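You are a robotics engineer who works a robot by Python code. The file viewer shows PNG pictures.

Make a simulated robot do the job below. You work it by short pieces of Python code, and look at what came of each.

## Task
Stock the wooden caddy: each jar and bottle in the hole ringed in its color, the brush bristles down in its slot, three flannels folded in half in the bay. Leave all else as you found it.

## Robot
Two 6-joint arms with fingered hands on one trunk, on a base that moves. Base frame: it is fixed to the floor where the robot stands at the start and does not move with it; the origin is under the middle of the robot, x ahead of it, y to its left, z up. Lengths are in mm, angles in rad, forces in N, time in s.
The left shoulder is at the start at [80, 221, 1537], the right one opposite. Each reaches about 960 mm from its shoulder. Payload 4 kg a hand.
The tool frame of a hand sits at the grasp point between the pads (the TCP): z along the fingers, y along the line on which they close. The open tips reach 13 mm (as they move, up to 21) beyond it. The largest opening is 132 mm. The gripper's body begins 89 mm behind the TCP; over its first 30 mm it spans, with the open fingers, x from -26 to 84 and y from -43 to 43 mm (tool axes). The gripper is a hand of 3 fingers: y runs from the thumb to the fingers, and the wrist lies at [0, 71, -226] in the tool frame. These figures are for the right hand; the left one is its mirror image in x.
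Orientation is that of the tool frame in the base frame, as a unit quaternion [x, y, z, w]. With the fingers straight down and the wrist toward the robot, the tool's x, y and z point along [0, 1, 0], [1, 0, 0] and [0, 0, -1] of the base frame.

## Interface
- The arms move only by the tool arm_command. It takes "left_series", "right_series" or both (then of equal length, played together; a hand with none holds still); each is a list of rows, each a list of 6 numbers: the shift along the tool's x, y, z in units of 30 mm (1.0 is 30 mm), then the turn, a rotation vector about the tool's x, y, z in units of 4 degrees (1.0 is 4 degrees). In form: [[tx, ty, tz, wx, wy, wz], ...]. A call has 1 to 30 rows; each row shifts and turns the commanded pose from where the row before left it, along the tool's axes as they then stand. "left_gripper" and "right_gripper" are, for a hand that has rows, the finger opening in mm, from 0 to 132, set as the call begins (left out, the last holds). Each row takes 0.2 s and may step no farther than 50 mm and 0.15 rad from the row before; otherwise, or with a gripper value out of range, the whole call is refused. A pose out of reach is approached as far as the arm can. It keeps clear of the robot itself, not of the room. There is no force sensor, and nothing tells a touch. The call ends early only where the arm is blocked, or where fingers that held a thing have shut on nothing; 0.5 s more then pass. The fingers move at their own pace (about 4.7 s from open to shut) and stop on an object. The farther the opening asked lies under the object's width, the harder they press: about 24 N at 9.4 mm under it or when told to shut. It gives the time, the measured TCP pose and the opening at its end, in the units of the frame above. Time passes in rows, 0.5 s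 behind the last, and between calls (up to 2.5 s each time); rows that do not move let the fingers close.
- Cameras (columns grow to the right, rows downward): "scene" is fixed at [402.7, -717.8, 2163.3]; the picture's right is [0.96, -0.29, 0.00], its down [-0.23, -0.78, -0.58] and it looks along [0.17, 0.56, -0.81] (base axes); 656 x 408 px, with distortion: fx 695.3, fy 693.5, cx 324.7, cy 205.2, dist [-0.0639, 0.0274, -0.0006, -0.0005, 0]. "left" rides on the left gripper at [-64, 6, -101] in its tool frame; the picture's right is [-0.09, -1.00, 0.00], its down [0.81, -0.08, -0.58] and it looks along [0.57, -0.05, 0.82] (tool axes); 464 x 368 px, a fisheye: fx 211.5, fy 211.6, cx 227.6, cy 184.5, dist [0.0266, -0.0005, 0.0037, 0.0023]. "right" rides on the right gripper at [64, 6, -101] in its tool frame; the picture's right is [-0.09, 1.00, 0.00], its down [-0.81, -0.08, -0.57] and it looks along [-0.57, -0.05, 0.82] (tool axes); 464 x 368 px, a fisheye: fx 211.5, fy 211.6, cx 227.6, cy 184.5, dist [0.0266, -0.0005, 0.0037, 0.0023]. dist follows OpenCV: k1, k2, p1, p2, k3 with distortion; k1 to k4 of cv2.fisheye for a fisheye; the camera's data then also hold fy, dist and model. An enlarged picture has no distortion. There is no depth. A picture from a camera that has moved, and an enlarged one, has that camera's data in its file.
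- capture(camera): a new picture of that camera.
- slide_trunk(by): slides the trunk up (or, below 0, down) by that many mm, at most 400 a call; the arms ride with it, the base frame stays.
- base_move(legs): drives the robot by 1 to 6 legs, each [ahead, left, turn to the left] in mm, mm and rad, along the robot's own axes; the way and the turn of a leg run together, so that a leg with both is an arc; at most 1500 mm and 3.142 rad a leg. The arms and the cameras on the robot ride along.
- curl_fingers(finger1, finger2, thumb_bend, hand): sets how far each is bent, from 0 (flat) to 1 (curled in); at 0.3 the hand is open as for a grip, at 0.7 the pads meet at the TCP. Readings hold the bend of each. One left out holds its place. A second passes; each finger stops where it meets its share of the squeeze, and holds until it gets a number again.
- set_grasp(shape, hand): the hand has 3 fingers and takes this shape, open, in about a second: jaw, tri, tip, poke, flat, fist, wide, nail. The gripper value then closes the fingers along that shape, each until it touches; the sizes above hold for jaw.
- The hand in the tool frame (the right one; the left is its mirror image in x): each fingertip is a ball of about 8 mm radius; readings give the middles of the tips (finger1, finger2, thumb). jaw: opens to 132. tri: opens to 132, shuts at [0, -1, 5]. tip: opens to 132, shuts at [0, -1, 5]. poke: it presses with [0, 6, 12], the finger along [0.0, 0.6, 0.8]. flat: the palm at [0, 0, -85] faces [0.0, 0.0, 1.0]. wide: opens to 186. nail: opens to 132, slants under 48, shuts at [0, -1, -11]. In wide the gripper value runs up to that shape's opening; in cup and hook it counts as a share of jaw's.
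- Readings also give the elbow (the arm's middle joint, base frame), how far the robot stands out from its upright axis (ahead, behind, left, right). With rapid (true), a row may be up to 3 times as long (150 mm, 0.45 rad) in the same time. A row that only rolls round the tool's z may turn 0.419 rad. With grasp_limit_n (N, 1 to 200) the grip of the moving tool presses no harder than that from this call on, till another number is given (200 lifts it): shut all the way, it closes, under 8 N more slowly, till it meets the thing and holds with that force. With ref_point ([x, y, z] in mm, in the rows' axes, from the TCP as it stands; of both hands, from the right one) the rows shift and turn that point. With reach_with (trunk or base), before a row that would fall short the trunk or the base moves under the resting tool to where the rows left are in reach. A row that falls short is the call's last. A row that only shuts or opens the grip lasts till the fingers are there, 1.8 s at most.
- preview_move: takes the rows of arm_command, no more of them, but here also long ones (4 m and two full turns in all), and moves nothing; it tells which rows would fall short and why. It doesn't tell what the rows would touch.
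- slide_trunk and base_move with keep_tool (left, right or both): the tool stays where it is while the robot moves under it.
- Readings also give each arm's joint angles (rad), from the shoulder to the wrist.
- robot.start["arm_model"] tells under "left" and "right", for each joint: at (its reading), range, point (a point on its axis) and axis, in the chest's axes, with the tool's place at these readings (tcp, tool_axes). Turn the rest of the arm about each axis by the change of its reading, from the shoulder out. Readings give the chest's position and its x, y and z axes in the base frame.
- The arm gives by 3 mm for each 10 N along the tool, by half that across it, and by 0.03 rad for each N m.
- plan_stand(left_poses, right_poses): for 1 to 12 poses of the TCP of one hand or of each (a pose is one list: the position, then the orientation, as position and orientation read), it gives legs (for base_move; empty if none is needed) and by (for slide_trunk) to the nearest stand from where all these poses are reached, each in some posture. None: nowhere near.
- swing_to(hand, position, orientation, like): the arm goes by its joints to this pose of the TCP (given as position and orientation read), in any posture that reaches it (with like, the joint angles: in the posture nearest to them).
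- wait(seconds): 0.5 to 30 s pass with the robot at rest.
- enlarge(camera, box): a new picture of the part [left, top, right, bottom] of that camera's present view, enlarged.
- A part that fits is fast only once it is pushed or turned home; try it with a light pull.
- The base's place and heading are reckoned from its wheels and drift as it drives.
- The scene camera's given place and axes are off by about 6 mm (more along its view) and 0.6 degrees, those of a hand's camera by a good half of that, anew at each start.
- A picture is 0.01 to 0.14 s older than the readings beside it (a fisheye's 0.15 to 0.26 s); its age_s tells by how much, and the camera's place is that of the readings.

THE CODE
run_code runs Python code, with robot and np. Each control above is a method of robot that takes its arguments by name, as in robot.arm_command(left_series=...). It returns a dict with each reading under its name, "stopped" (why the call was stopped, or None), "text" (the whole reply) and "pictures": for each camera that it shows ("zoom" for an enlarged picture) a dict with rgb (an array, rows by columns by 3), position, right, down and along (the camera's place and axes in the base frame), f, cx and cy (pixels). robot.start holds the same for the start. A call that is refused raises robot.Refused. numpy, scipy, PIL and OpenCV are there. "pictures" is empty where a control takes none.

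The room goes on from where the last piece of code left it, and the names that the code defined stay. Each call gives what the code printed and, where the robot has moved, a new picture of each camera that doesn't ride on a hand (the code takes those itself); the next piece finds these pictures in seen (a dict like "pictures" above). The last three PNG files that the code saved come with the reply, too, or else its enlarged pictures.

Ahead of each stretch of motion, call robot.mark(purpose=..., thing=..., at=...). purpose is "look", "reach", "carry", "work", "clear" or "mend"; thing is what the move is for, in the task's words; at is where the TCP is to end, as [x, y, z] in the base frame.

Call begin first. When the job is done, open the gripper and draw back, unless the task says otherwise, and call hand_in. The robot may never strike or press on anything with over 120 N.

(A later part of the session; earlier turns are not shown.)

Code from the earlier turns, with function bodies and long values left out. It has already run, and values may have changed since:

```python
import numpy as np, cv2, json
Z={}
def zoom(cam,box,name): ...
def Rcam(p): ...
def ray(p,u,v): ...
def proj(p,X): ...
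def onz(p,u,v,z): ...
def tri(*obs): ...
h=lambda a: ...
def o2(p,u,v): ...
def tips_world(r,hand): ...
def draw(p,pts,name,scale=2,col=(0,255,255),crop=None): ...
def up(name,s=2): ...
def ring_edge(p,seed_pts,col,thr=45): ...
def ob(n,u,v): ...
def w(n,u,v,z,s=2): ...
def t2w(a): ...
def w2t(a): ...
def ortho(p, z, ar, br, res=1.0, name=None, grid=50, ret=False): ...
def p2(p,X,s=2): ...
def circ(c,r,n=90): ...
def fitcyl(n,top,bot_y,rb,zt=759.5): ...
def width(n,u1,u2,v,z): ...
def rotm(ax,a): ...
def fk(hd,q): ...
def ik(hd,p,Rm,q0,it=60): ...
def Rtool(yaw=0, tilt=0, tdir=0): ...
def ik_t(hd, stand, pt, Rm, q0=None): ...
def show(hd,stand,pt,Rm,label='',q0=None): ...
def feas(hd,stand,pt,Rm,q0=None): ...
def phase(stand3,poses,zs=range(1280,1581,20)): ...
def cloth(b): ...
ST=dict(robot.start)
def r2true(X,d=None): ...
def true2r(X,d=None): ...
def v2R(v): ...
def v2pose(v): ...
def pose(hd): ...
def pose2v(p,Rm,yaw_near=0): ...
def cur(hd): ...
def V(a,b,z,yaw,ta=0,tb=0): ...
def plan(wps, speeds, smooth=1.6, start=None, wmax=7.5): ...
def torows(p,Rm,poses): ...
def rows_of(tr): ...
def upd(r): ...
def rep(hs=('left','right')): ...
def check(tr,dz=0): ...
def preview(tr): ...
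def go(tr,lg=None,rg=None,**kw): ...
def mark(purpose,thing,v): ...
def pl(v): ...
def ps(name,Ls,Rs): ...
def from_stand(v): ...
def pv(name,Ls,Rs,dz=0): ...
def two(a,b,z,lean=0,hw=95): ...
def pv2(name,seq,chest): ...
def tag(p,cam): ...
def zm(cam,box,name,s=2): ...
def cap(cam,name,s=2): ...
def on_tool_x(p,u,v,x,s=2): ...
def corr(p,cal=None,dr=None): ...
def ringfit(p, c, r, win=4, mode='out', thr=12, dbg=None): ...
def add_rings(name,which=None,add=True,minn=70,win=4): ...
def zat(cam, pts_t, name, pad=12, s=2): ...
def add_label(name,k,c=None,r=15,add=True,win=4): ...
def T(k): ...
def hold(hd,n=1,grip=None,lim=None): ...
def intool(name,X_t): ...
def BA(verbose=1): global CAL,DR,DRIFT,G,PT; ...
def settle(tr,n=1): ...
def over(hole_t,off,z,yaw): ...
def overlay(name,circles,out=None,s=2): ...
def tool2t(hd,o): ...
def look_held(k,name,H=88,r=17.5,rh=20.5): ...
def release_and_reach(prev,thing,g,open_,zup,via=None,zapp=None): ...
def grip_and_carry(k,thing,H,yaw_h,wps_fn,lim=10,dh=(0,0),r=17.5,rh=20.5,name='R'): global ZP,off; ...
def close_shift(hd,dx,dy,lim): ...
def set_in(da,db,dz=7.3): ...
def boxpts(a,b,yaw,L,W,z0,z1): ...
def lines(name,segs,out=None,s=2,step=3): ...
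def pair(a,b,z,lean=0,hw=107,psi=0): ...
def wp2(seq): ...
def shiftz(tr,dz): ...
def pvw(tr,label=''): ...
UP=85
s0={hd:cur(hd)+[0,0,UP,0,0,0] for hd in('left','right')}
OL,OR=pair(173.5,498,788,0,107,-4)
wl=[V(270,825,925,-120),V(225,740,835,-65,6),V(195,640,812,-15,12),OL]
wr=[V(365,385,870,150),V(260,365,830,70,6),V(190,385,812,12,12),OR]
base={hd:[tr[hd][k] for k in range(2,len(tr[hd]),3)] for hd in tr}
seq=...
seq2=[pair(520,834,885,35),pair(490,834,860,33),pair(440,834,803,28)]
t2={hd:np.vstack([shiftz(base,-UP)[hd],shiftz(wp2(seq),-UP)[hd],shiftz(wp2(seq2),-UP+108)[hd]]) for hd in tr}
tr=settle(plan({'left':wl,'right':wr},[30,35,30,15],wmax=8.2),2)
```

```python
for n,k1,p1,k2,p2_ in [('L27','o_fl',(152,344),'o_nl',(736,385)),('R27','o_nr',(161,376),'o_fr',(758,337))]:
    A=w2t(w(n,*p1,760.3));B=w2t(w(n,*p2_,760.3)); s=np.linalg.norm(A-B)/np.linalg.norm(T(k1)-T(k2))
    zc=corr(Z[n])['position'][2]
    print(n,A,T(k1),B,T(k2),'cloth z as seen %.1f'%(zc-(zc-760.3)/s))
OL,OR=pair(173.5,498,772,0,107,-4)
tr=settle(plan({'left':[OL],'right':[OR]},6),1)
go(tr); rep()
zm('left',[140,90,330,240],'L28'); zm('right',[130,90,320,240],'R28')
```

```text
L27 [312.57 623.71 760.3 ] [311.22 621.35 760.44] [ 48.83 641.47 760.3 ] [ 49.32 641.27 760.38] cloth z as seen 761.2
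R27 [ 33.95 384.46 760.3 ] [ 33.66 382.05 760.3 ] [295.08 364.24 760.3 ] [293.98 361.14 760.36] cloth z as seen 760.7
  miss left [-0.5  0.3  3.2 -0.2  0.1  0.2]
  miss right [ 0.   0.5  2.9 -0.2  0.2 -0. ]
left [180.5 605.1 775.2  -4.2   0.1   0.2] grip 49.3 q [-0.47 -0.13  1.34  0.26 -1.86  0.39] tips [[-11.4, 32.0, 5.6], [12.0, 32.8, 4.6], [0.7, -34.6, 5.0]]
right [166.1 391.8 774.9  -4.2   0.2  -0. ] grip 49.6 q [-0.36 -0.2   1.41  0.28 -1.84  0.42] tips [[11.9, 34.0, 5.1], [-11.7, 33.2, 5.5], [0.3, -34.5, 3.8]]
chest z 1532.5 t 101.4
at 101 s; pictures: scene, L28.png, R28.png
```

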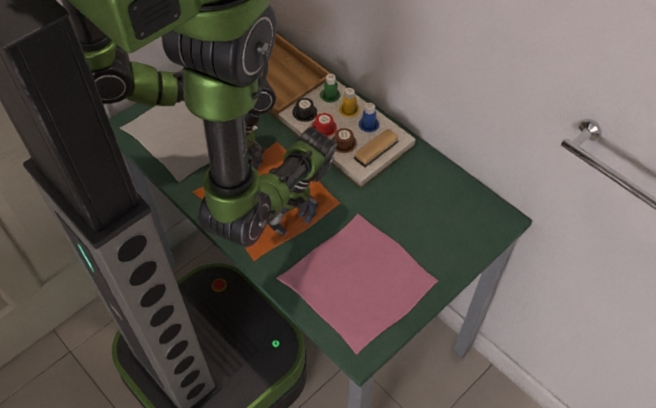

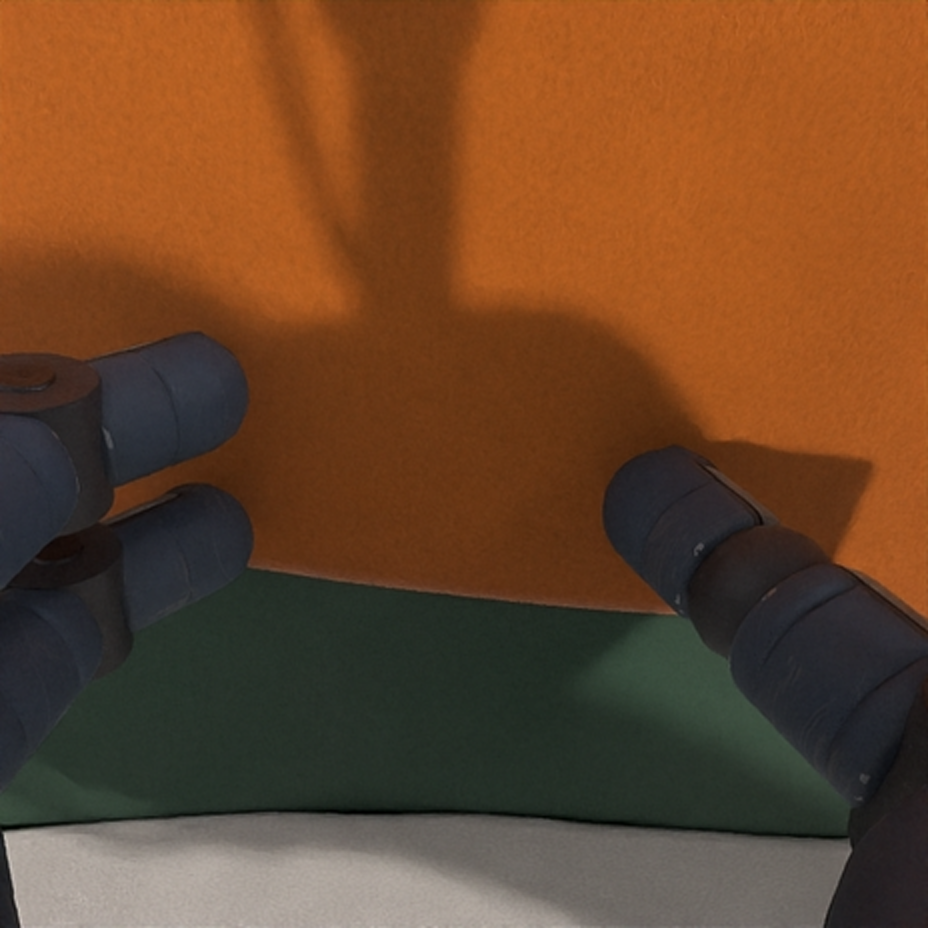

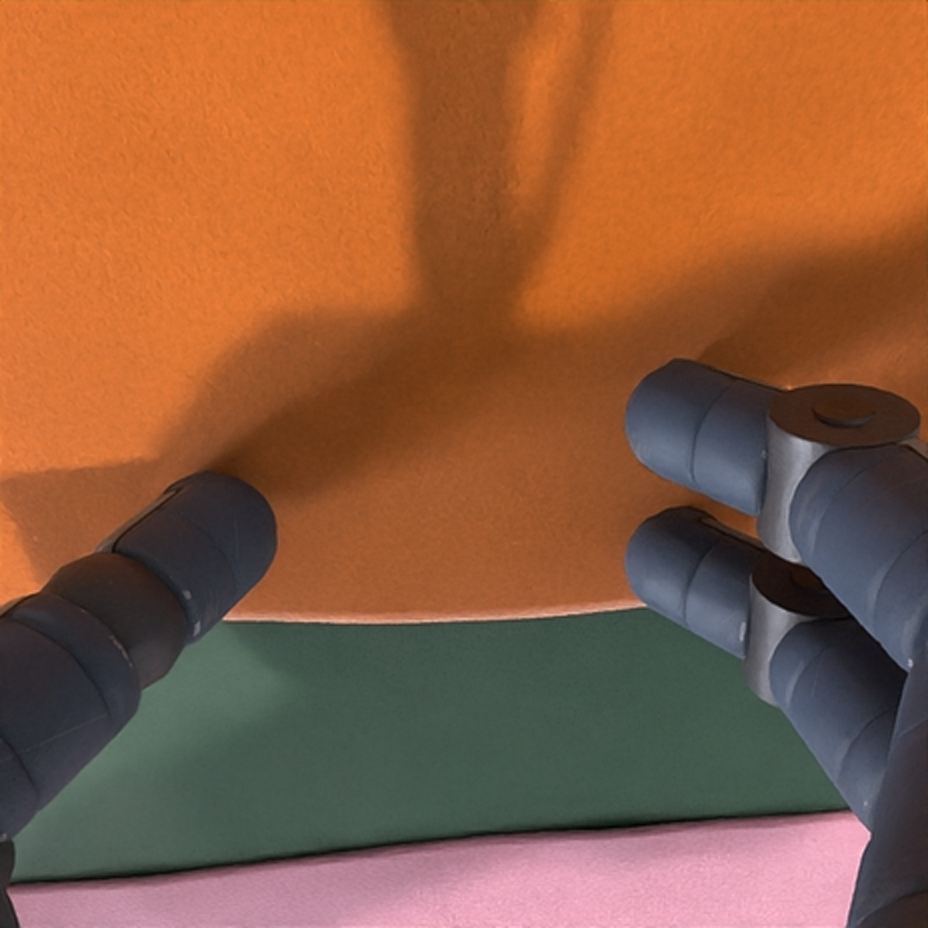

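```python
mark('work','orange flannel',OR)
r=upd(robot.arm_command(left_series=[[0]*6],right_series=[[0]*6],left_gripper=0,right_gripper=0,grasp_limit_n=200)); rep()
cap('left','L29'); cap('right','R29'); zm('scene',[185,120,375,270],'s29')
```

```text
left [180.4 604.8 772.3  -4.2   0.1   0.1] grip 14.0 q [-0.47 -0.12  1.33  0.26 -1.85  0.39] tips [[-11.8, 2.3, 0.4], [12.4, 4.2, -0.1], [0.2, -4.6, -3.1]]
right [165.9 391.9 771.9  -4.2  -0.1   0.1] grip 17.4 q [-0.36 -0.2   1.4   0.28 -1.84  0.41] tips [[12.4, 4.7, 0.3], [-11.6, 7.9, -0.4], [-0.5, -5.0, -3.5]]
chest z 1532.2 t 103.3
at 104 s; pictures: scene, L29.png, R29.png, s29.png
```

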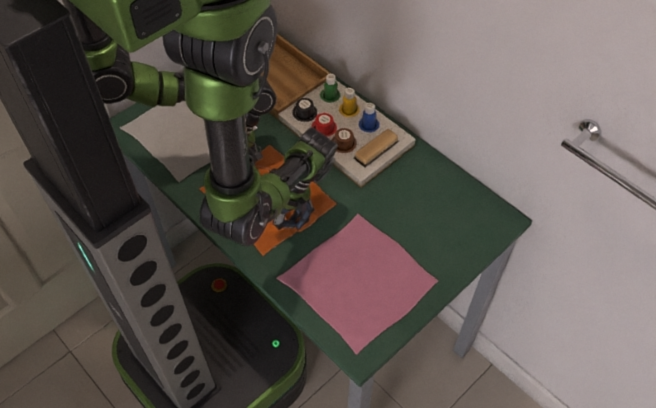

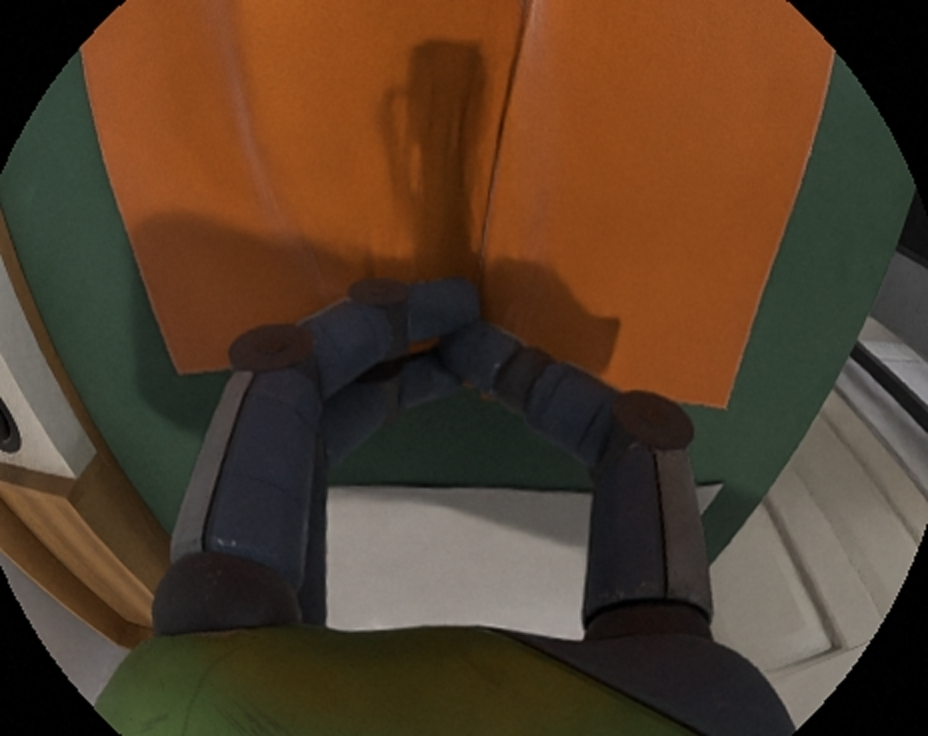

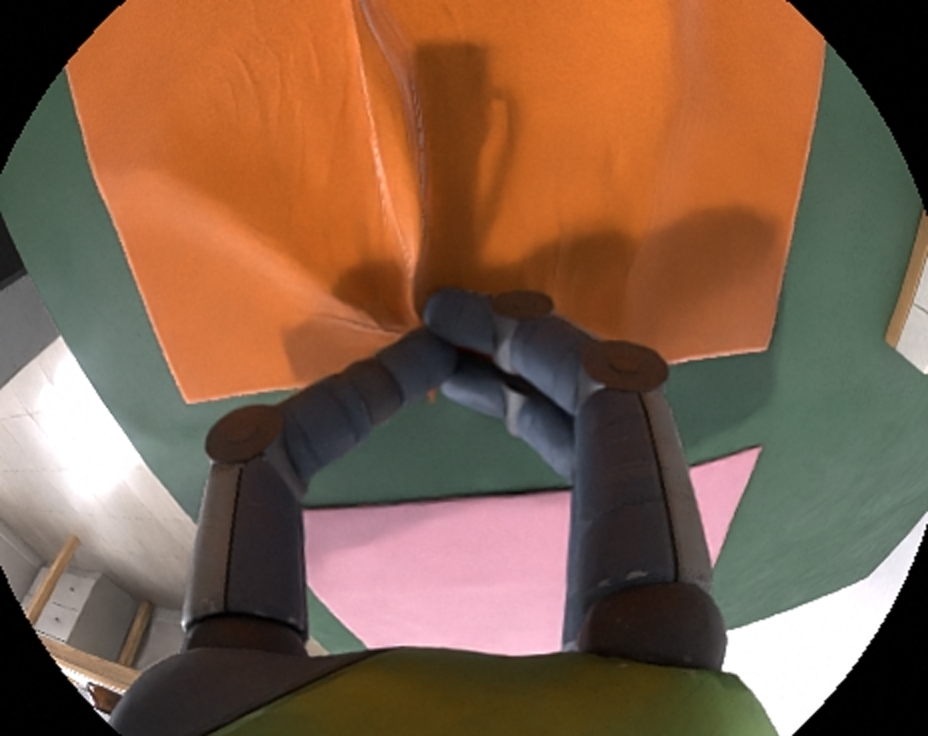

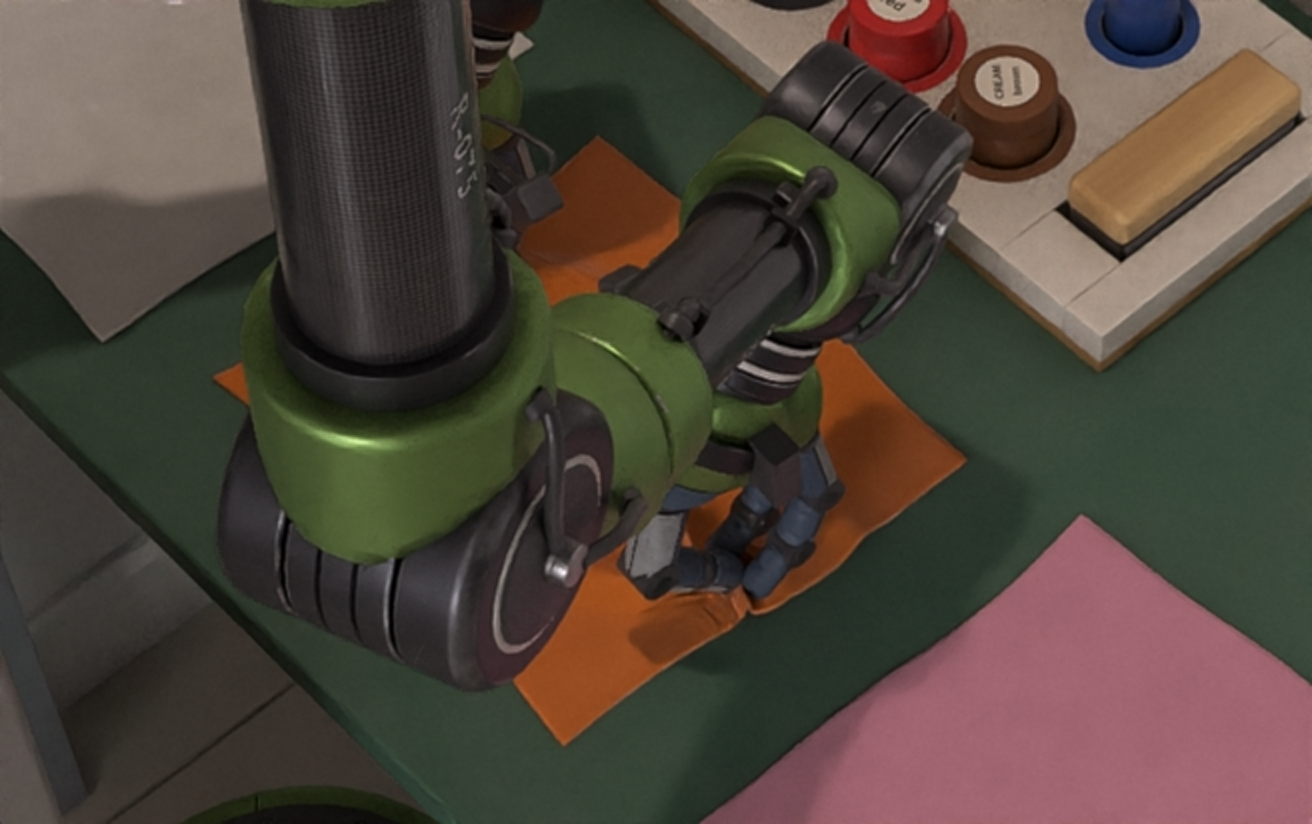

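```python
zm('left',[170,110,290,230],'L30'); zm('right',[160,110,280,230],'R30'); zm('scene',[268,205,328,245],'s30')
print(ST['left_bend'],ST['right_bend']); print(r['text'])
```

```text
[0.73, 0.73, 0.67] [0.72, 0.71, 0.67]
t: 103.3
left_position: [520.1, 385.8, 772.3]
left_orientation: [0.558, 0.83, 0.001, 0.0]
left_grip_width: 14.0
left_shape: jaw
left_bend: [0.73, 0.73, 0.67]
left_fingertips: [[-11.8, 2.3, 0.4], [12.4, 4.2, -0.1], [0.2, -4.6, -3.1]]
left_joint angles: [-0.475, -0.124, 0.0, 1.332, 0.262, -1.855, 0.389]
left_elbow: [279.0, 416.0, 1156.0]
right_position: [601.6, 188.6, 771.9]
right_orientation: [0.558, 0.83, 0.0, -0.001]
right_grip_width: 17.4
right_shape: jaw
right_bend: [0.72, 0.71, 0.67]
right_fingertips: [[12.4, 4.7, 0.3], [-11.6, 7.9, -0.4], [-0.5, -5.0, -3.5]]
right_joint angles: [-0.356, -0.201, 0.0, 1.401, 0.283, -1.841, 0.414]
right_elbow: [458.0, -7.0, 1157.0]
left joints allow a turn about the tool's z of: [3.491, -2.443]
right joints allow a turn about the tool's z of: [2.269, -3.491]
trunk travel left (down, up): [-785.0, 55.0]
robot x, y, heading: [315.1, 183.5, 0.466]
stands out: [410.0, 290.0, 320.0, 310.0]
chest position: [315.2, 182.9, 1532.2]
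chest axes: [[0.8958, 0.4446, -0.0008], [-0.4446, 0.8958, 0.0], [0.0008, 0.0003, 1.0]]
at 104 s; pictures: L30.png, R30.png, s30.png
```

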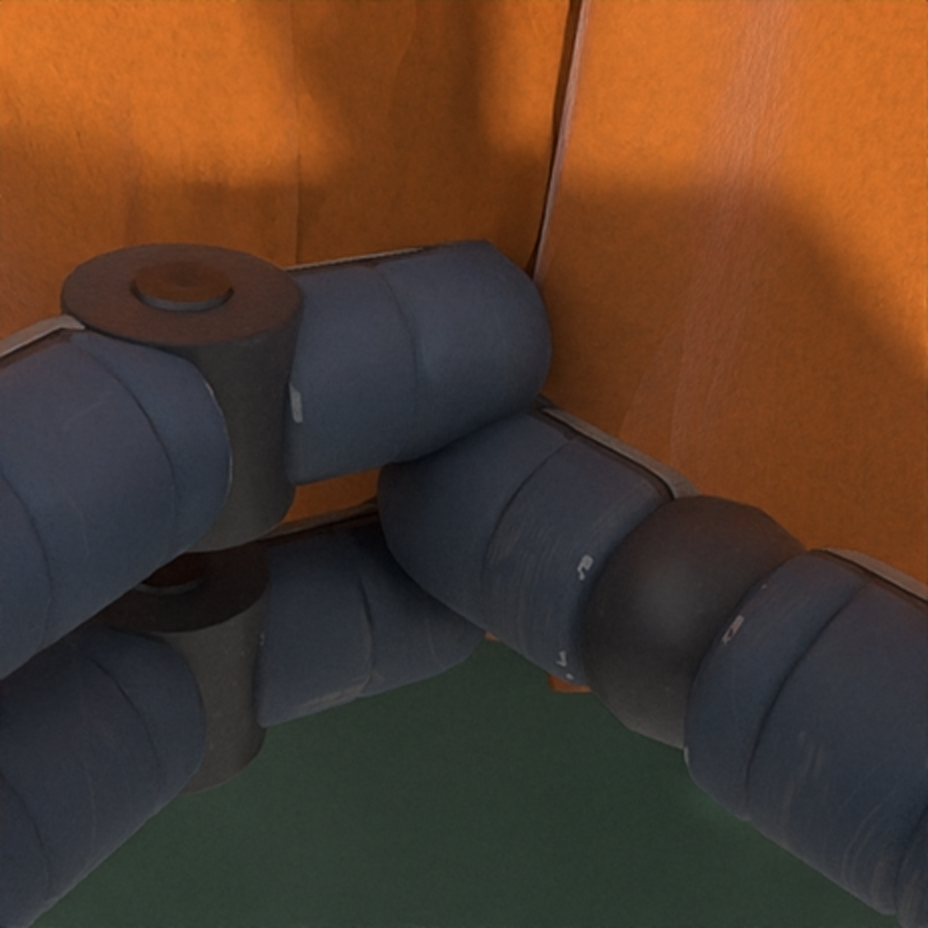

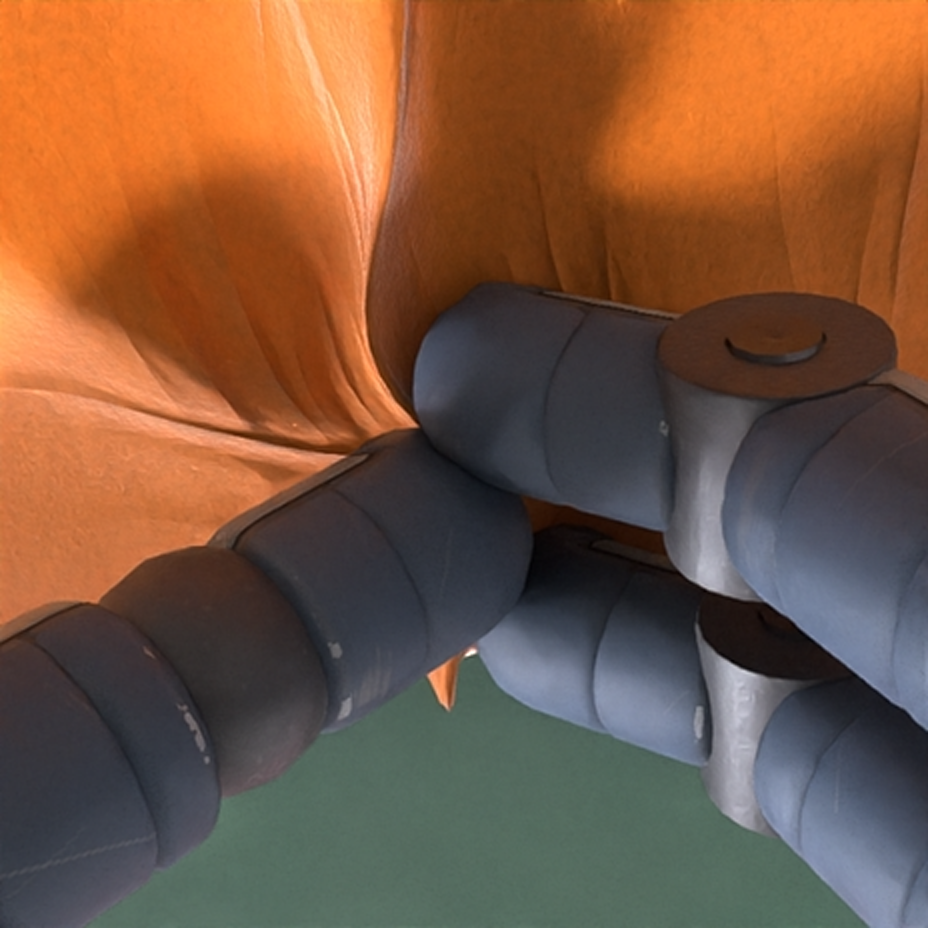

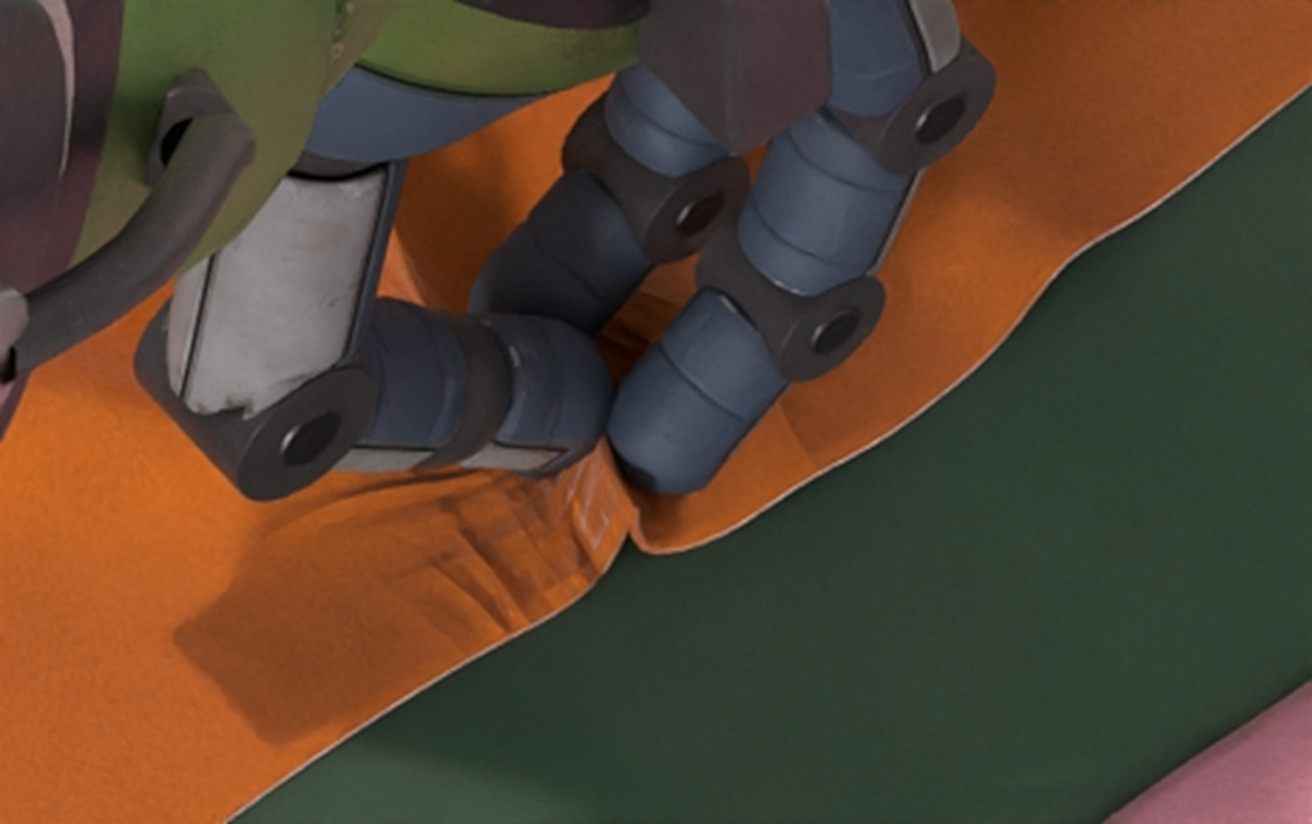

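```python
mark('work','orange flannel',pair(178,498,830,10,107,-4)[1])
tr=plan(wp2([pair(173.5,498,795,2,107,-4),pair(178,498,830,10,107,-4)]),[10,16]); check(tr)
go(tr); rep()
cap('left','L31'); cap('right','R31'); zm('scene',[185,120,375,270],'s31')
```

```text
check left rows 7 err 0.0 margin (np.float64(0.12), 4, 3) end q [-0.51 -0.27  1.66  0.23 -1.87  0.46] wrist max a 250 b 765 elbow min z 1156
 check right rows 7 err 0.0 margin (np.float64(0.13), 4, 3) end q [-0.42 -0.34  1.72  0.25 -1.84  0.5 ] wrist max a 236 b 389 elbow min z 1157
  miss left [ 0.3  0.5 -0.5  0.1 -0.3  0. ]
  miss right [-0.   0.   0.  -0.3 -0.2 -0.3]
left [185.8 605.2 829.5  -3.9   9.7  -0.7] grip 2.2 q [-0.52 -0.27  1.67  0.23 -1.87  0.46] tips [[-11.7, -1.7, 2.3], [12.0, 1.6, 2.1], [-0.3, -3.7, -0.8]]
right [170.5 391.3 830.   -4.3   9.8  -1. ] grip 5.0 q [-0.42 -0.35  1.73  0.25 -1.84  0.51] tips [[12.0, 3.1, 3.6], [-11.2, 5.3, 3.1], [0.0, -4.0, -0.3]]
chest z 1532.3 t 105.8
at 106 s; pictures: scene, L31.png, R31.png, s31.png
```

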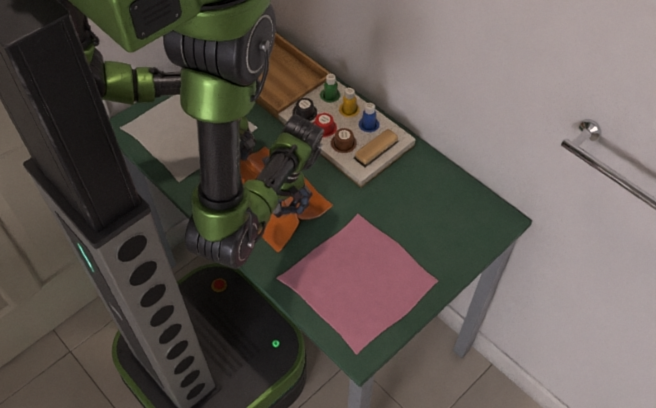

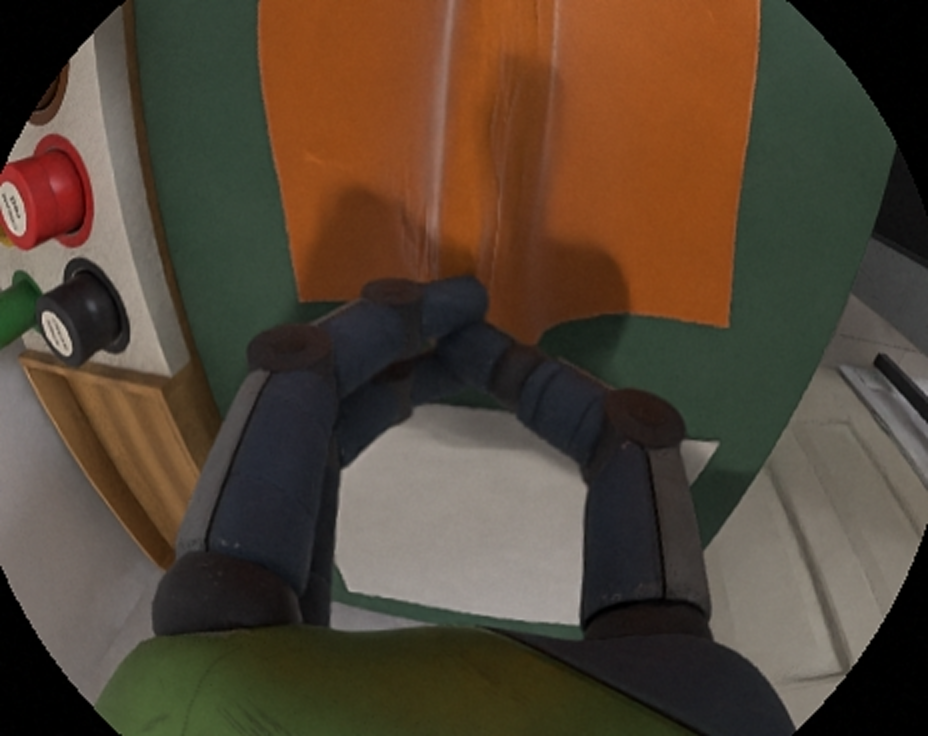

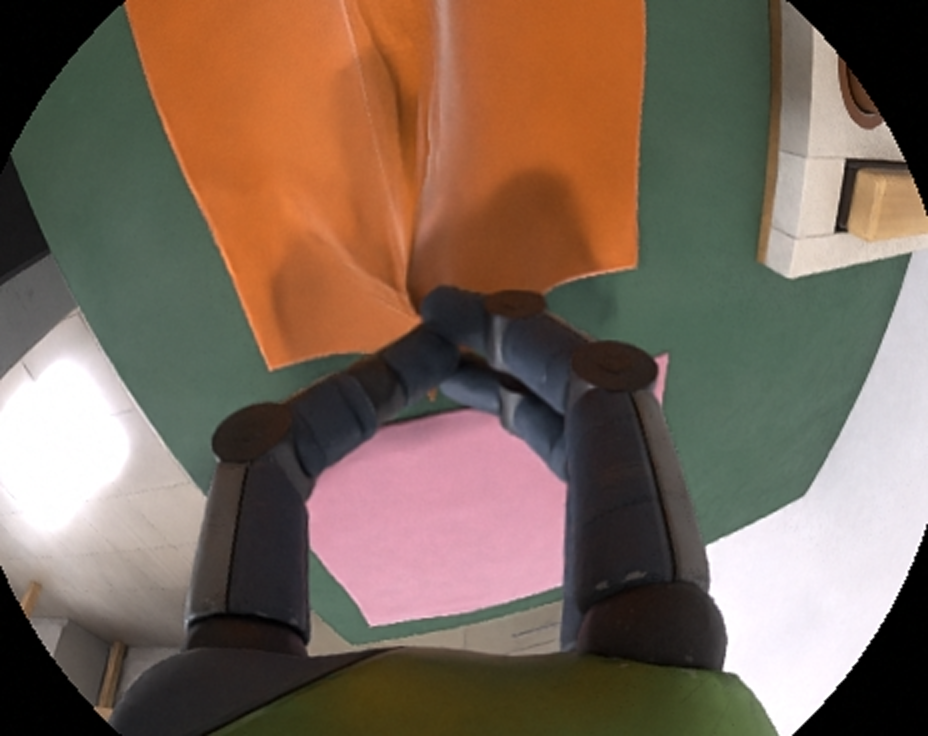

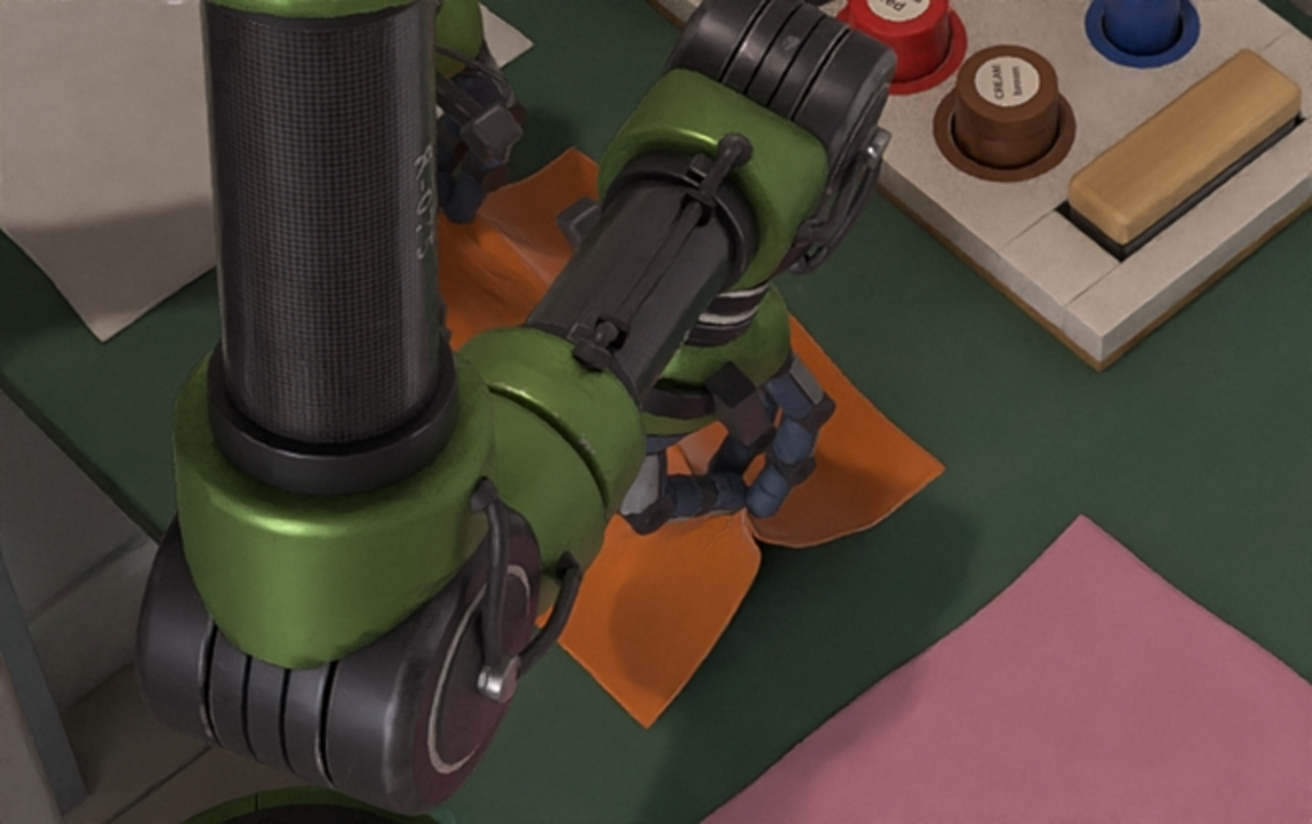

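```python
zm('left',[170,90,320,220],'L32'); zm('scene',[230,130,290,185],'s32')
zm('right',[150,0,300,150],'R32')
```

```text
at 106 s; pictures: L32.png, s32.png, R32.png
```

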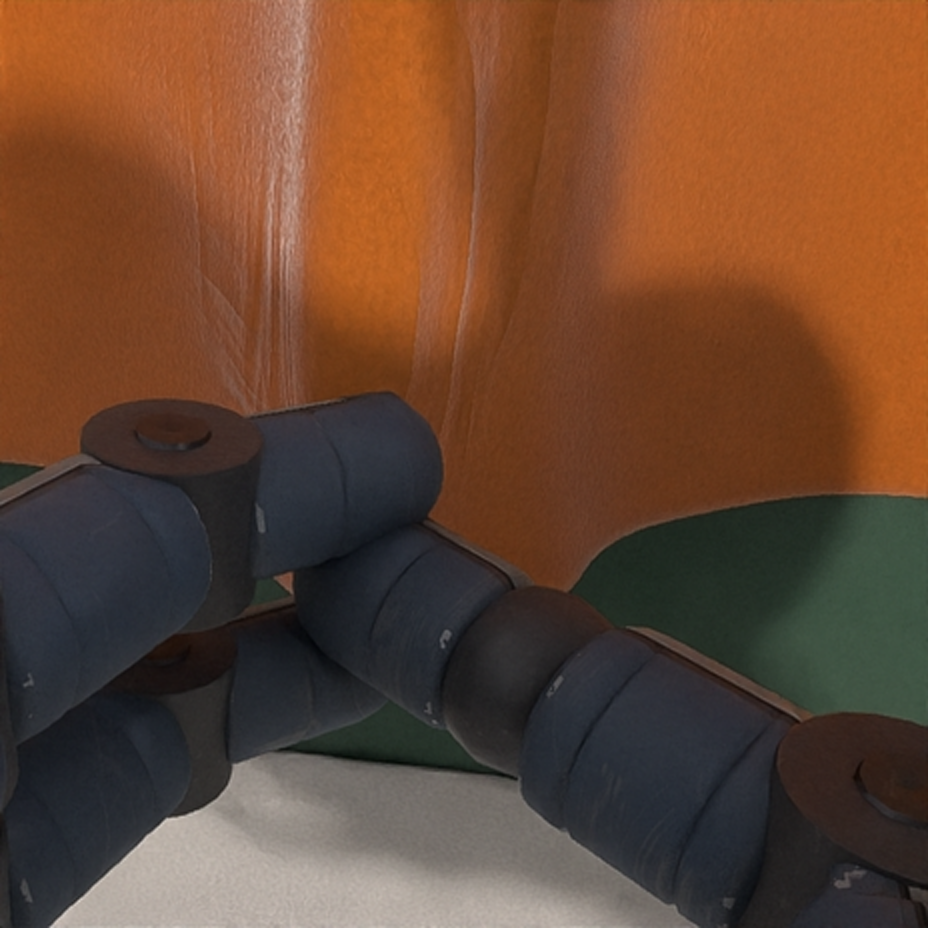

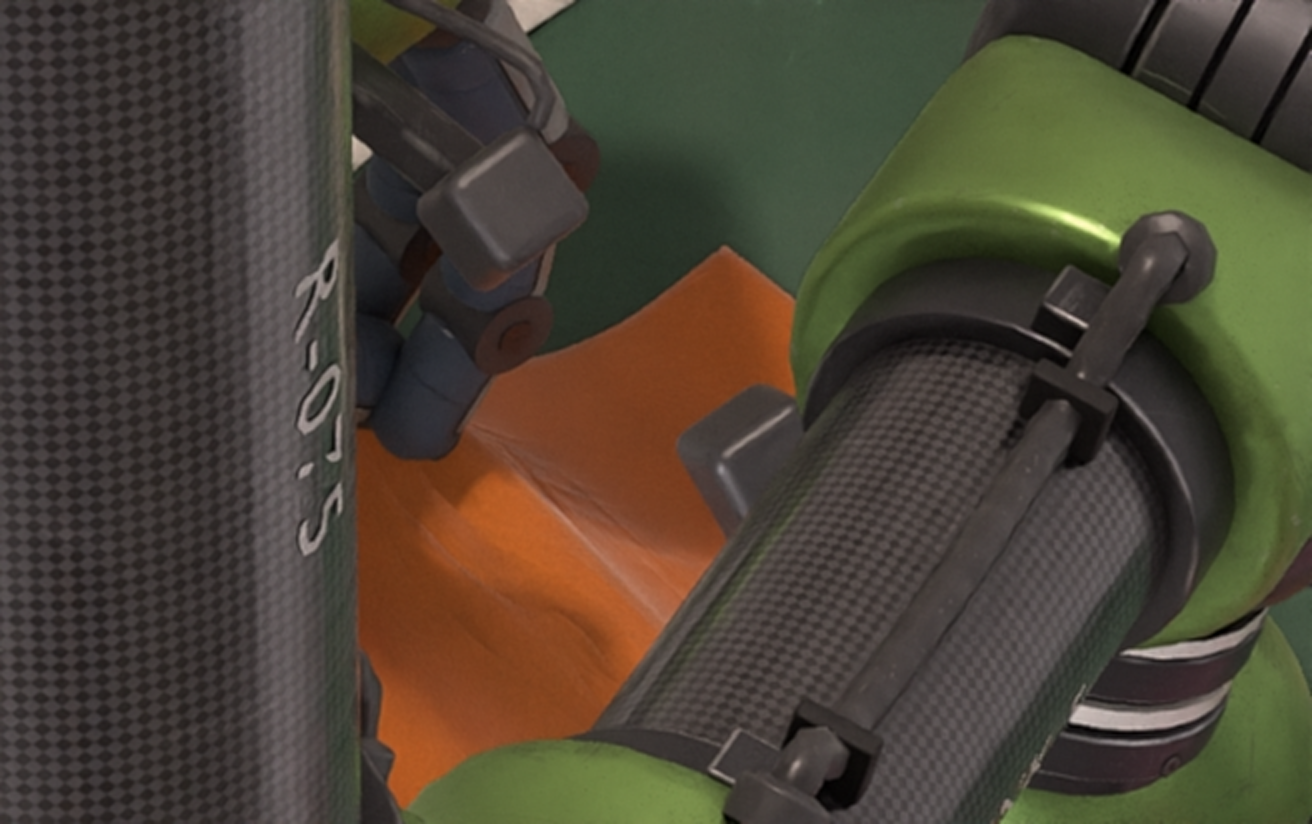

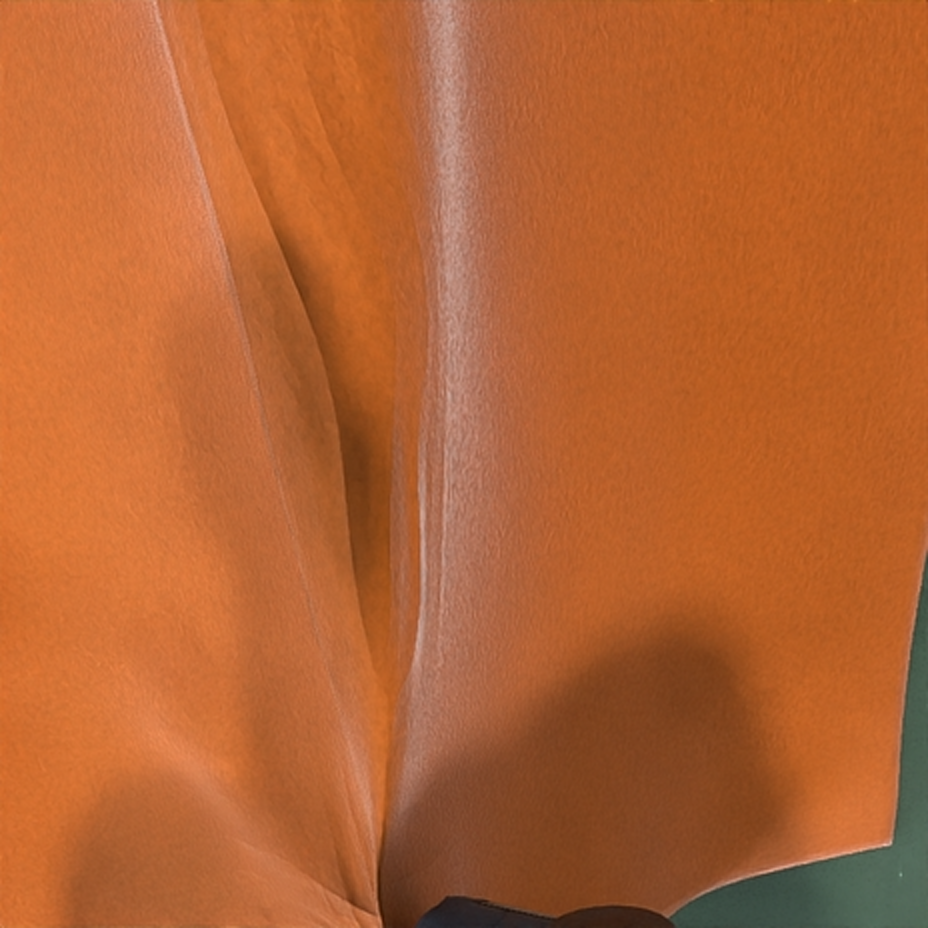

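```python
mark('carry','orange flannel',pair(520,834,1000,38)[1])
tr=settle(plan(wp2([pair(200,500,885,23,108,-3),pair(260,520,935,33,108,-2)]),[22,25]),2); check(tr); assert pvw(tr)
go(tr); rep()
cap('left','L33'); cap('right','R33'); zm('scene',[200,100,380,240],'s33')
```

```text
check left rows 10 err 0.0 margin (np.float64(0.14), 4, 0) end q [-0.44 -0.38  2.03  0.05 -1.77  0.42] wrist max a 214 b 787 elbow min z 1162
 check right rows 10 err 0.0 margin (np.float64(0.17), 4, 0) end q [-0.53 -0.37  2.03  0.07 -1.77  0.57] wrist max a 198 b 414 elbow min z 1167
 every row is in reach
  miss left [-0.4 -0.5 -0.1 -0.1  0.4  0.2]
  miss right [-0.5 -0.5  0.1  0.3  0.2  0.2]
left [263.4 627.5 934.9  -2.1  33.4  -0.9] grip 2.2 q [-0.46 -0.39  2.05  0.04 -1.76  0.43] tips [[-11.7, -1.7, 2.3], [12.0, 1.6, 2.1], [-0.3, -3.7, -0.8]]
right [255.8 411.5 935.1  -1.7  33.2  -0.9] grip 5.0 q [-0.53 -0.39  2.05  0.07 -1.76  0.57] tips [[12.0, 3.1, 3.6], [-11.2, 5.3, 3.1], [0.0, -4.0, -0.3]]
chest z 1532.3 t 108.0
at 110 s; pictures: scene, L33.png, R33.png, s33.png
```

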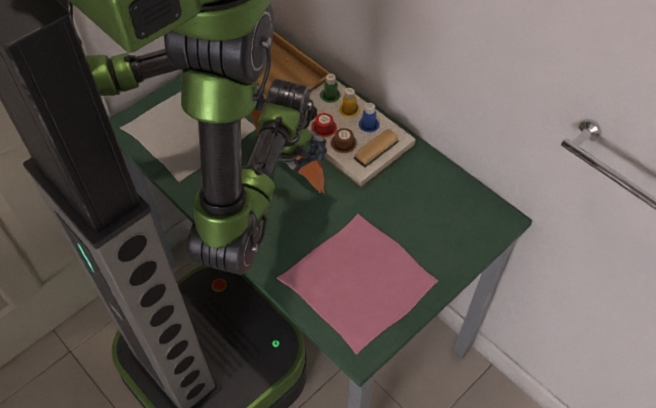

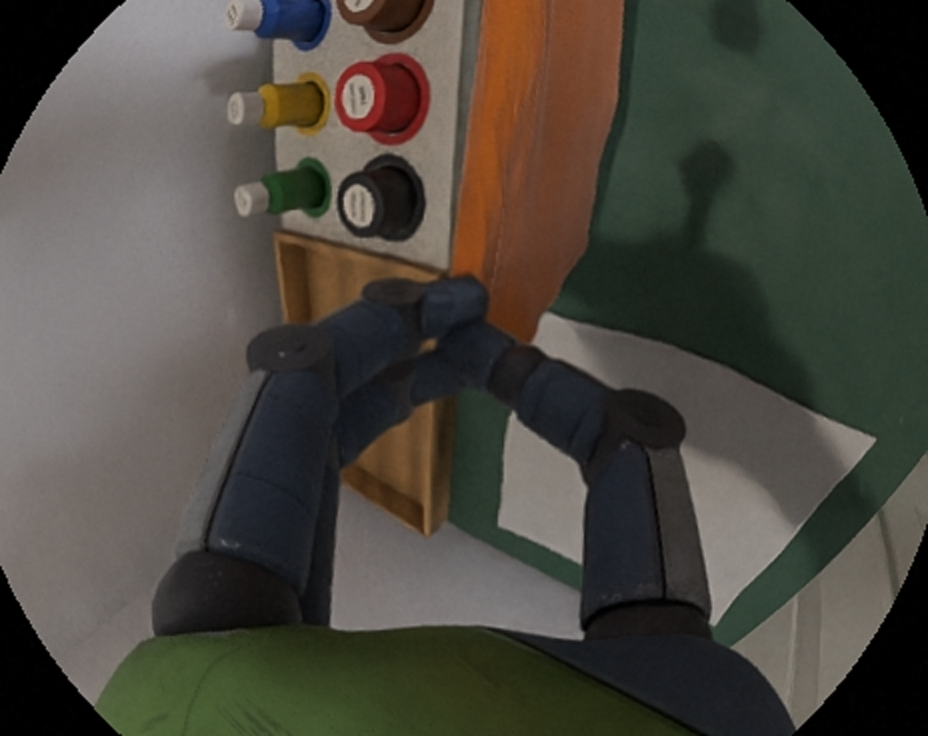

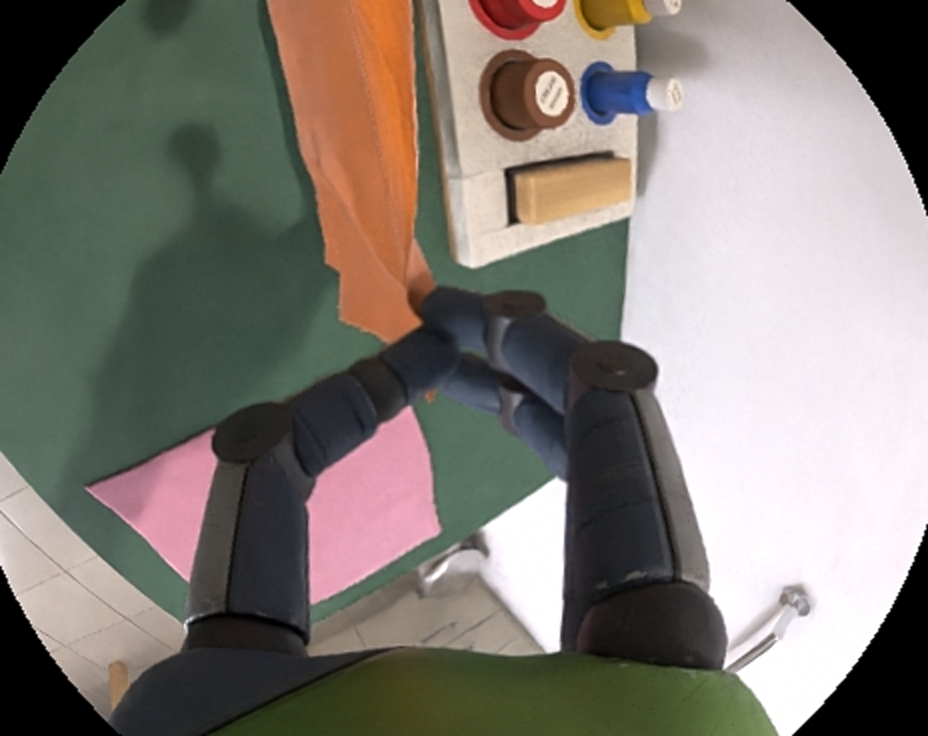

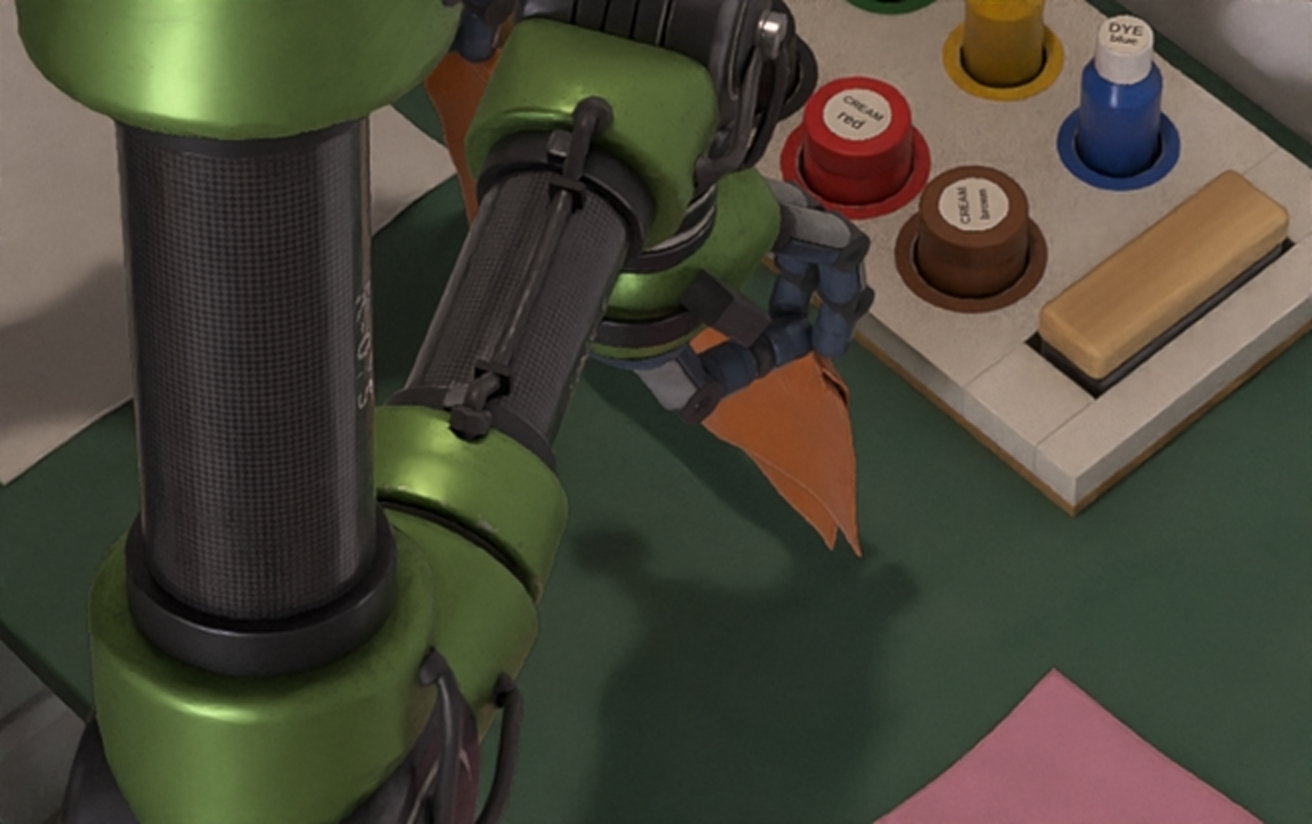

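```python
zm('right',[125,80,245,200],'R34'); zm('left',[220,70,340,190],'L34'); zm('scene',[295,160,345,200],'s34')
for sp in [(860,556),(833,550)]:
    for rp in [(340,320),(326,263)]:
        X,e=tri((corr(Z['s33']),h(sp[0]),h(sp[1])),(corr(Z['R33']),h(rp[0]),h(rp[1]))); print(sp,rp,w2t(X),e)
```

```text
(860, 556) (340, 320) [255.94 378.25 817.94] [0.0, 0.0]
(860, 556) (326, 263) [269.43 398.22 781.28] [4.4, 4.4]
(833, 550) (340, 320) [250.38 383.6  825.73] [3.8, 3.8]
(833, 550) (326, 263) [263.27 402.83 790.46] [0.2, 0.2]
at 110 s; pictures: R34.png, L34.png, s34.png
```

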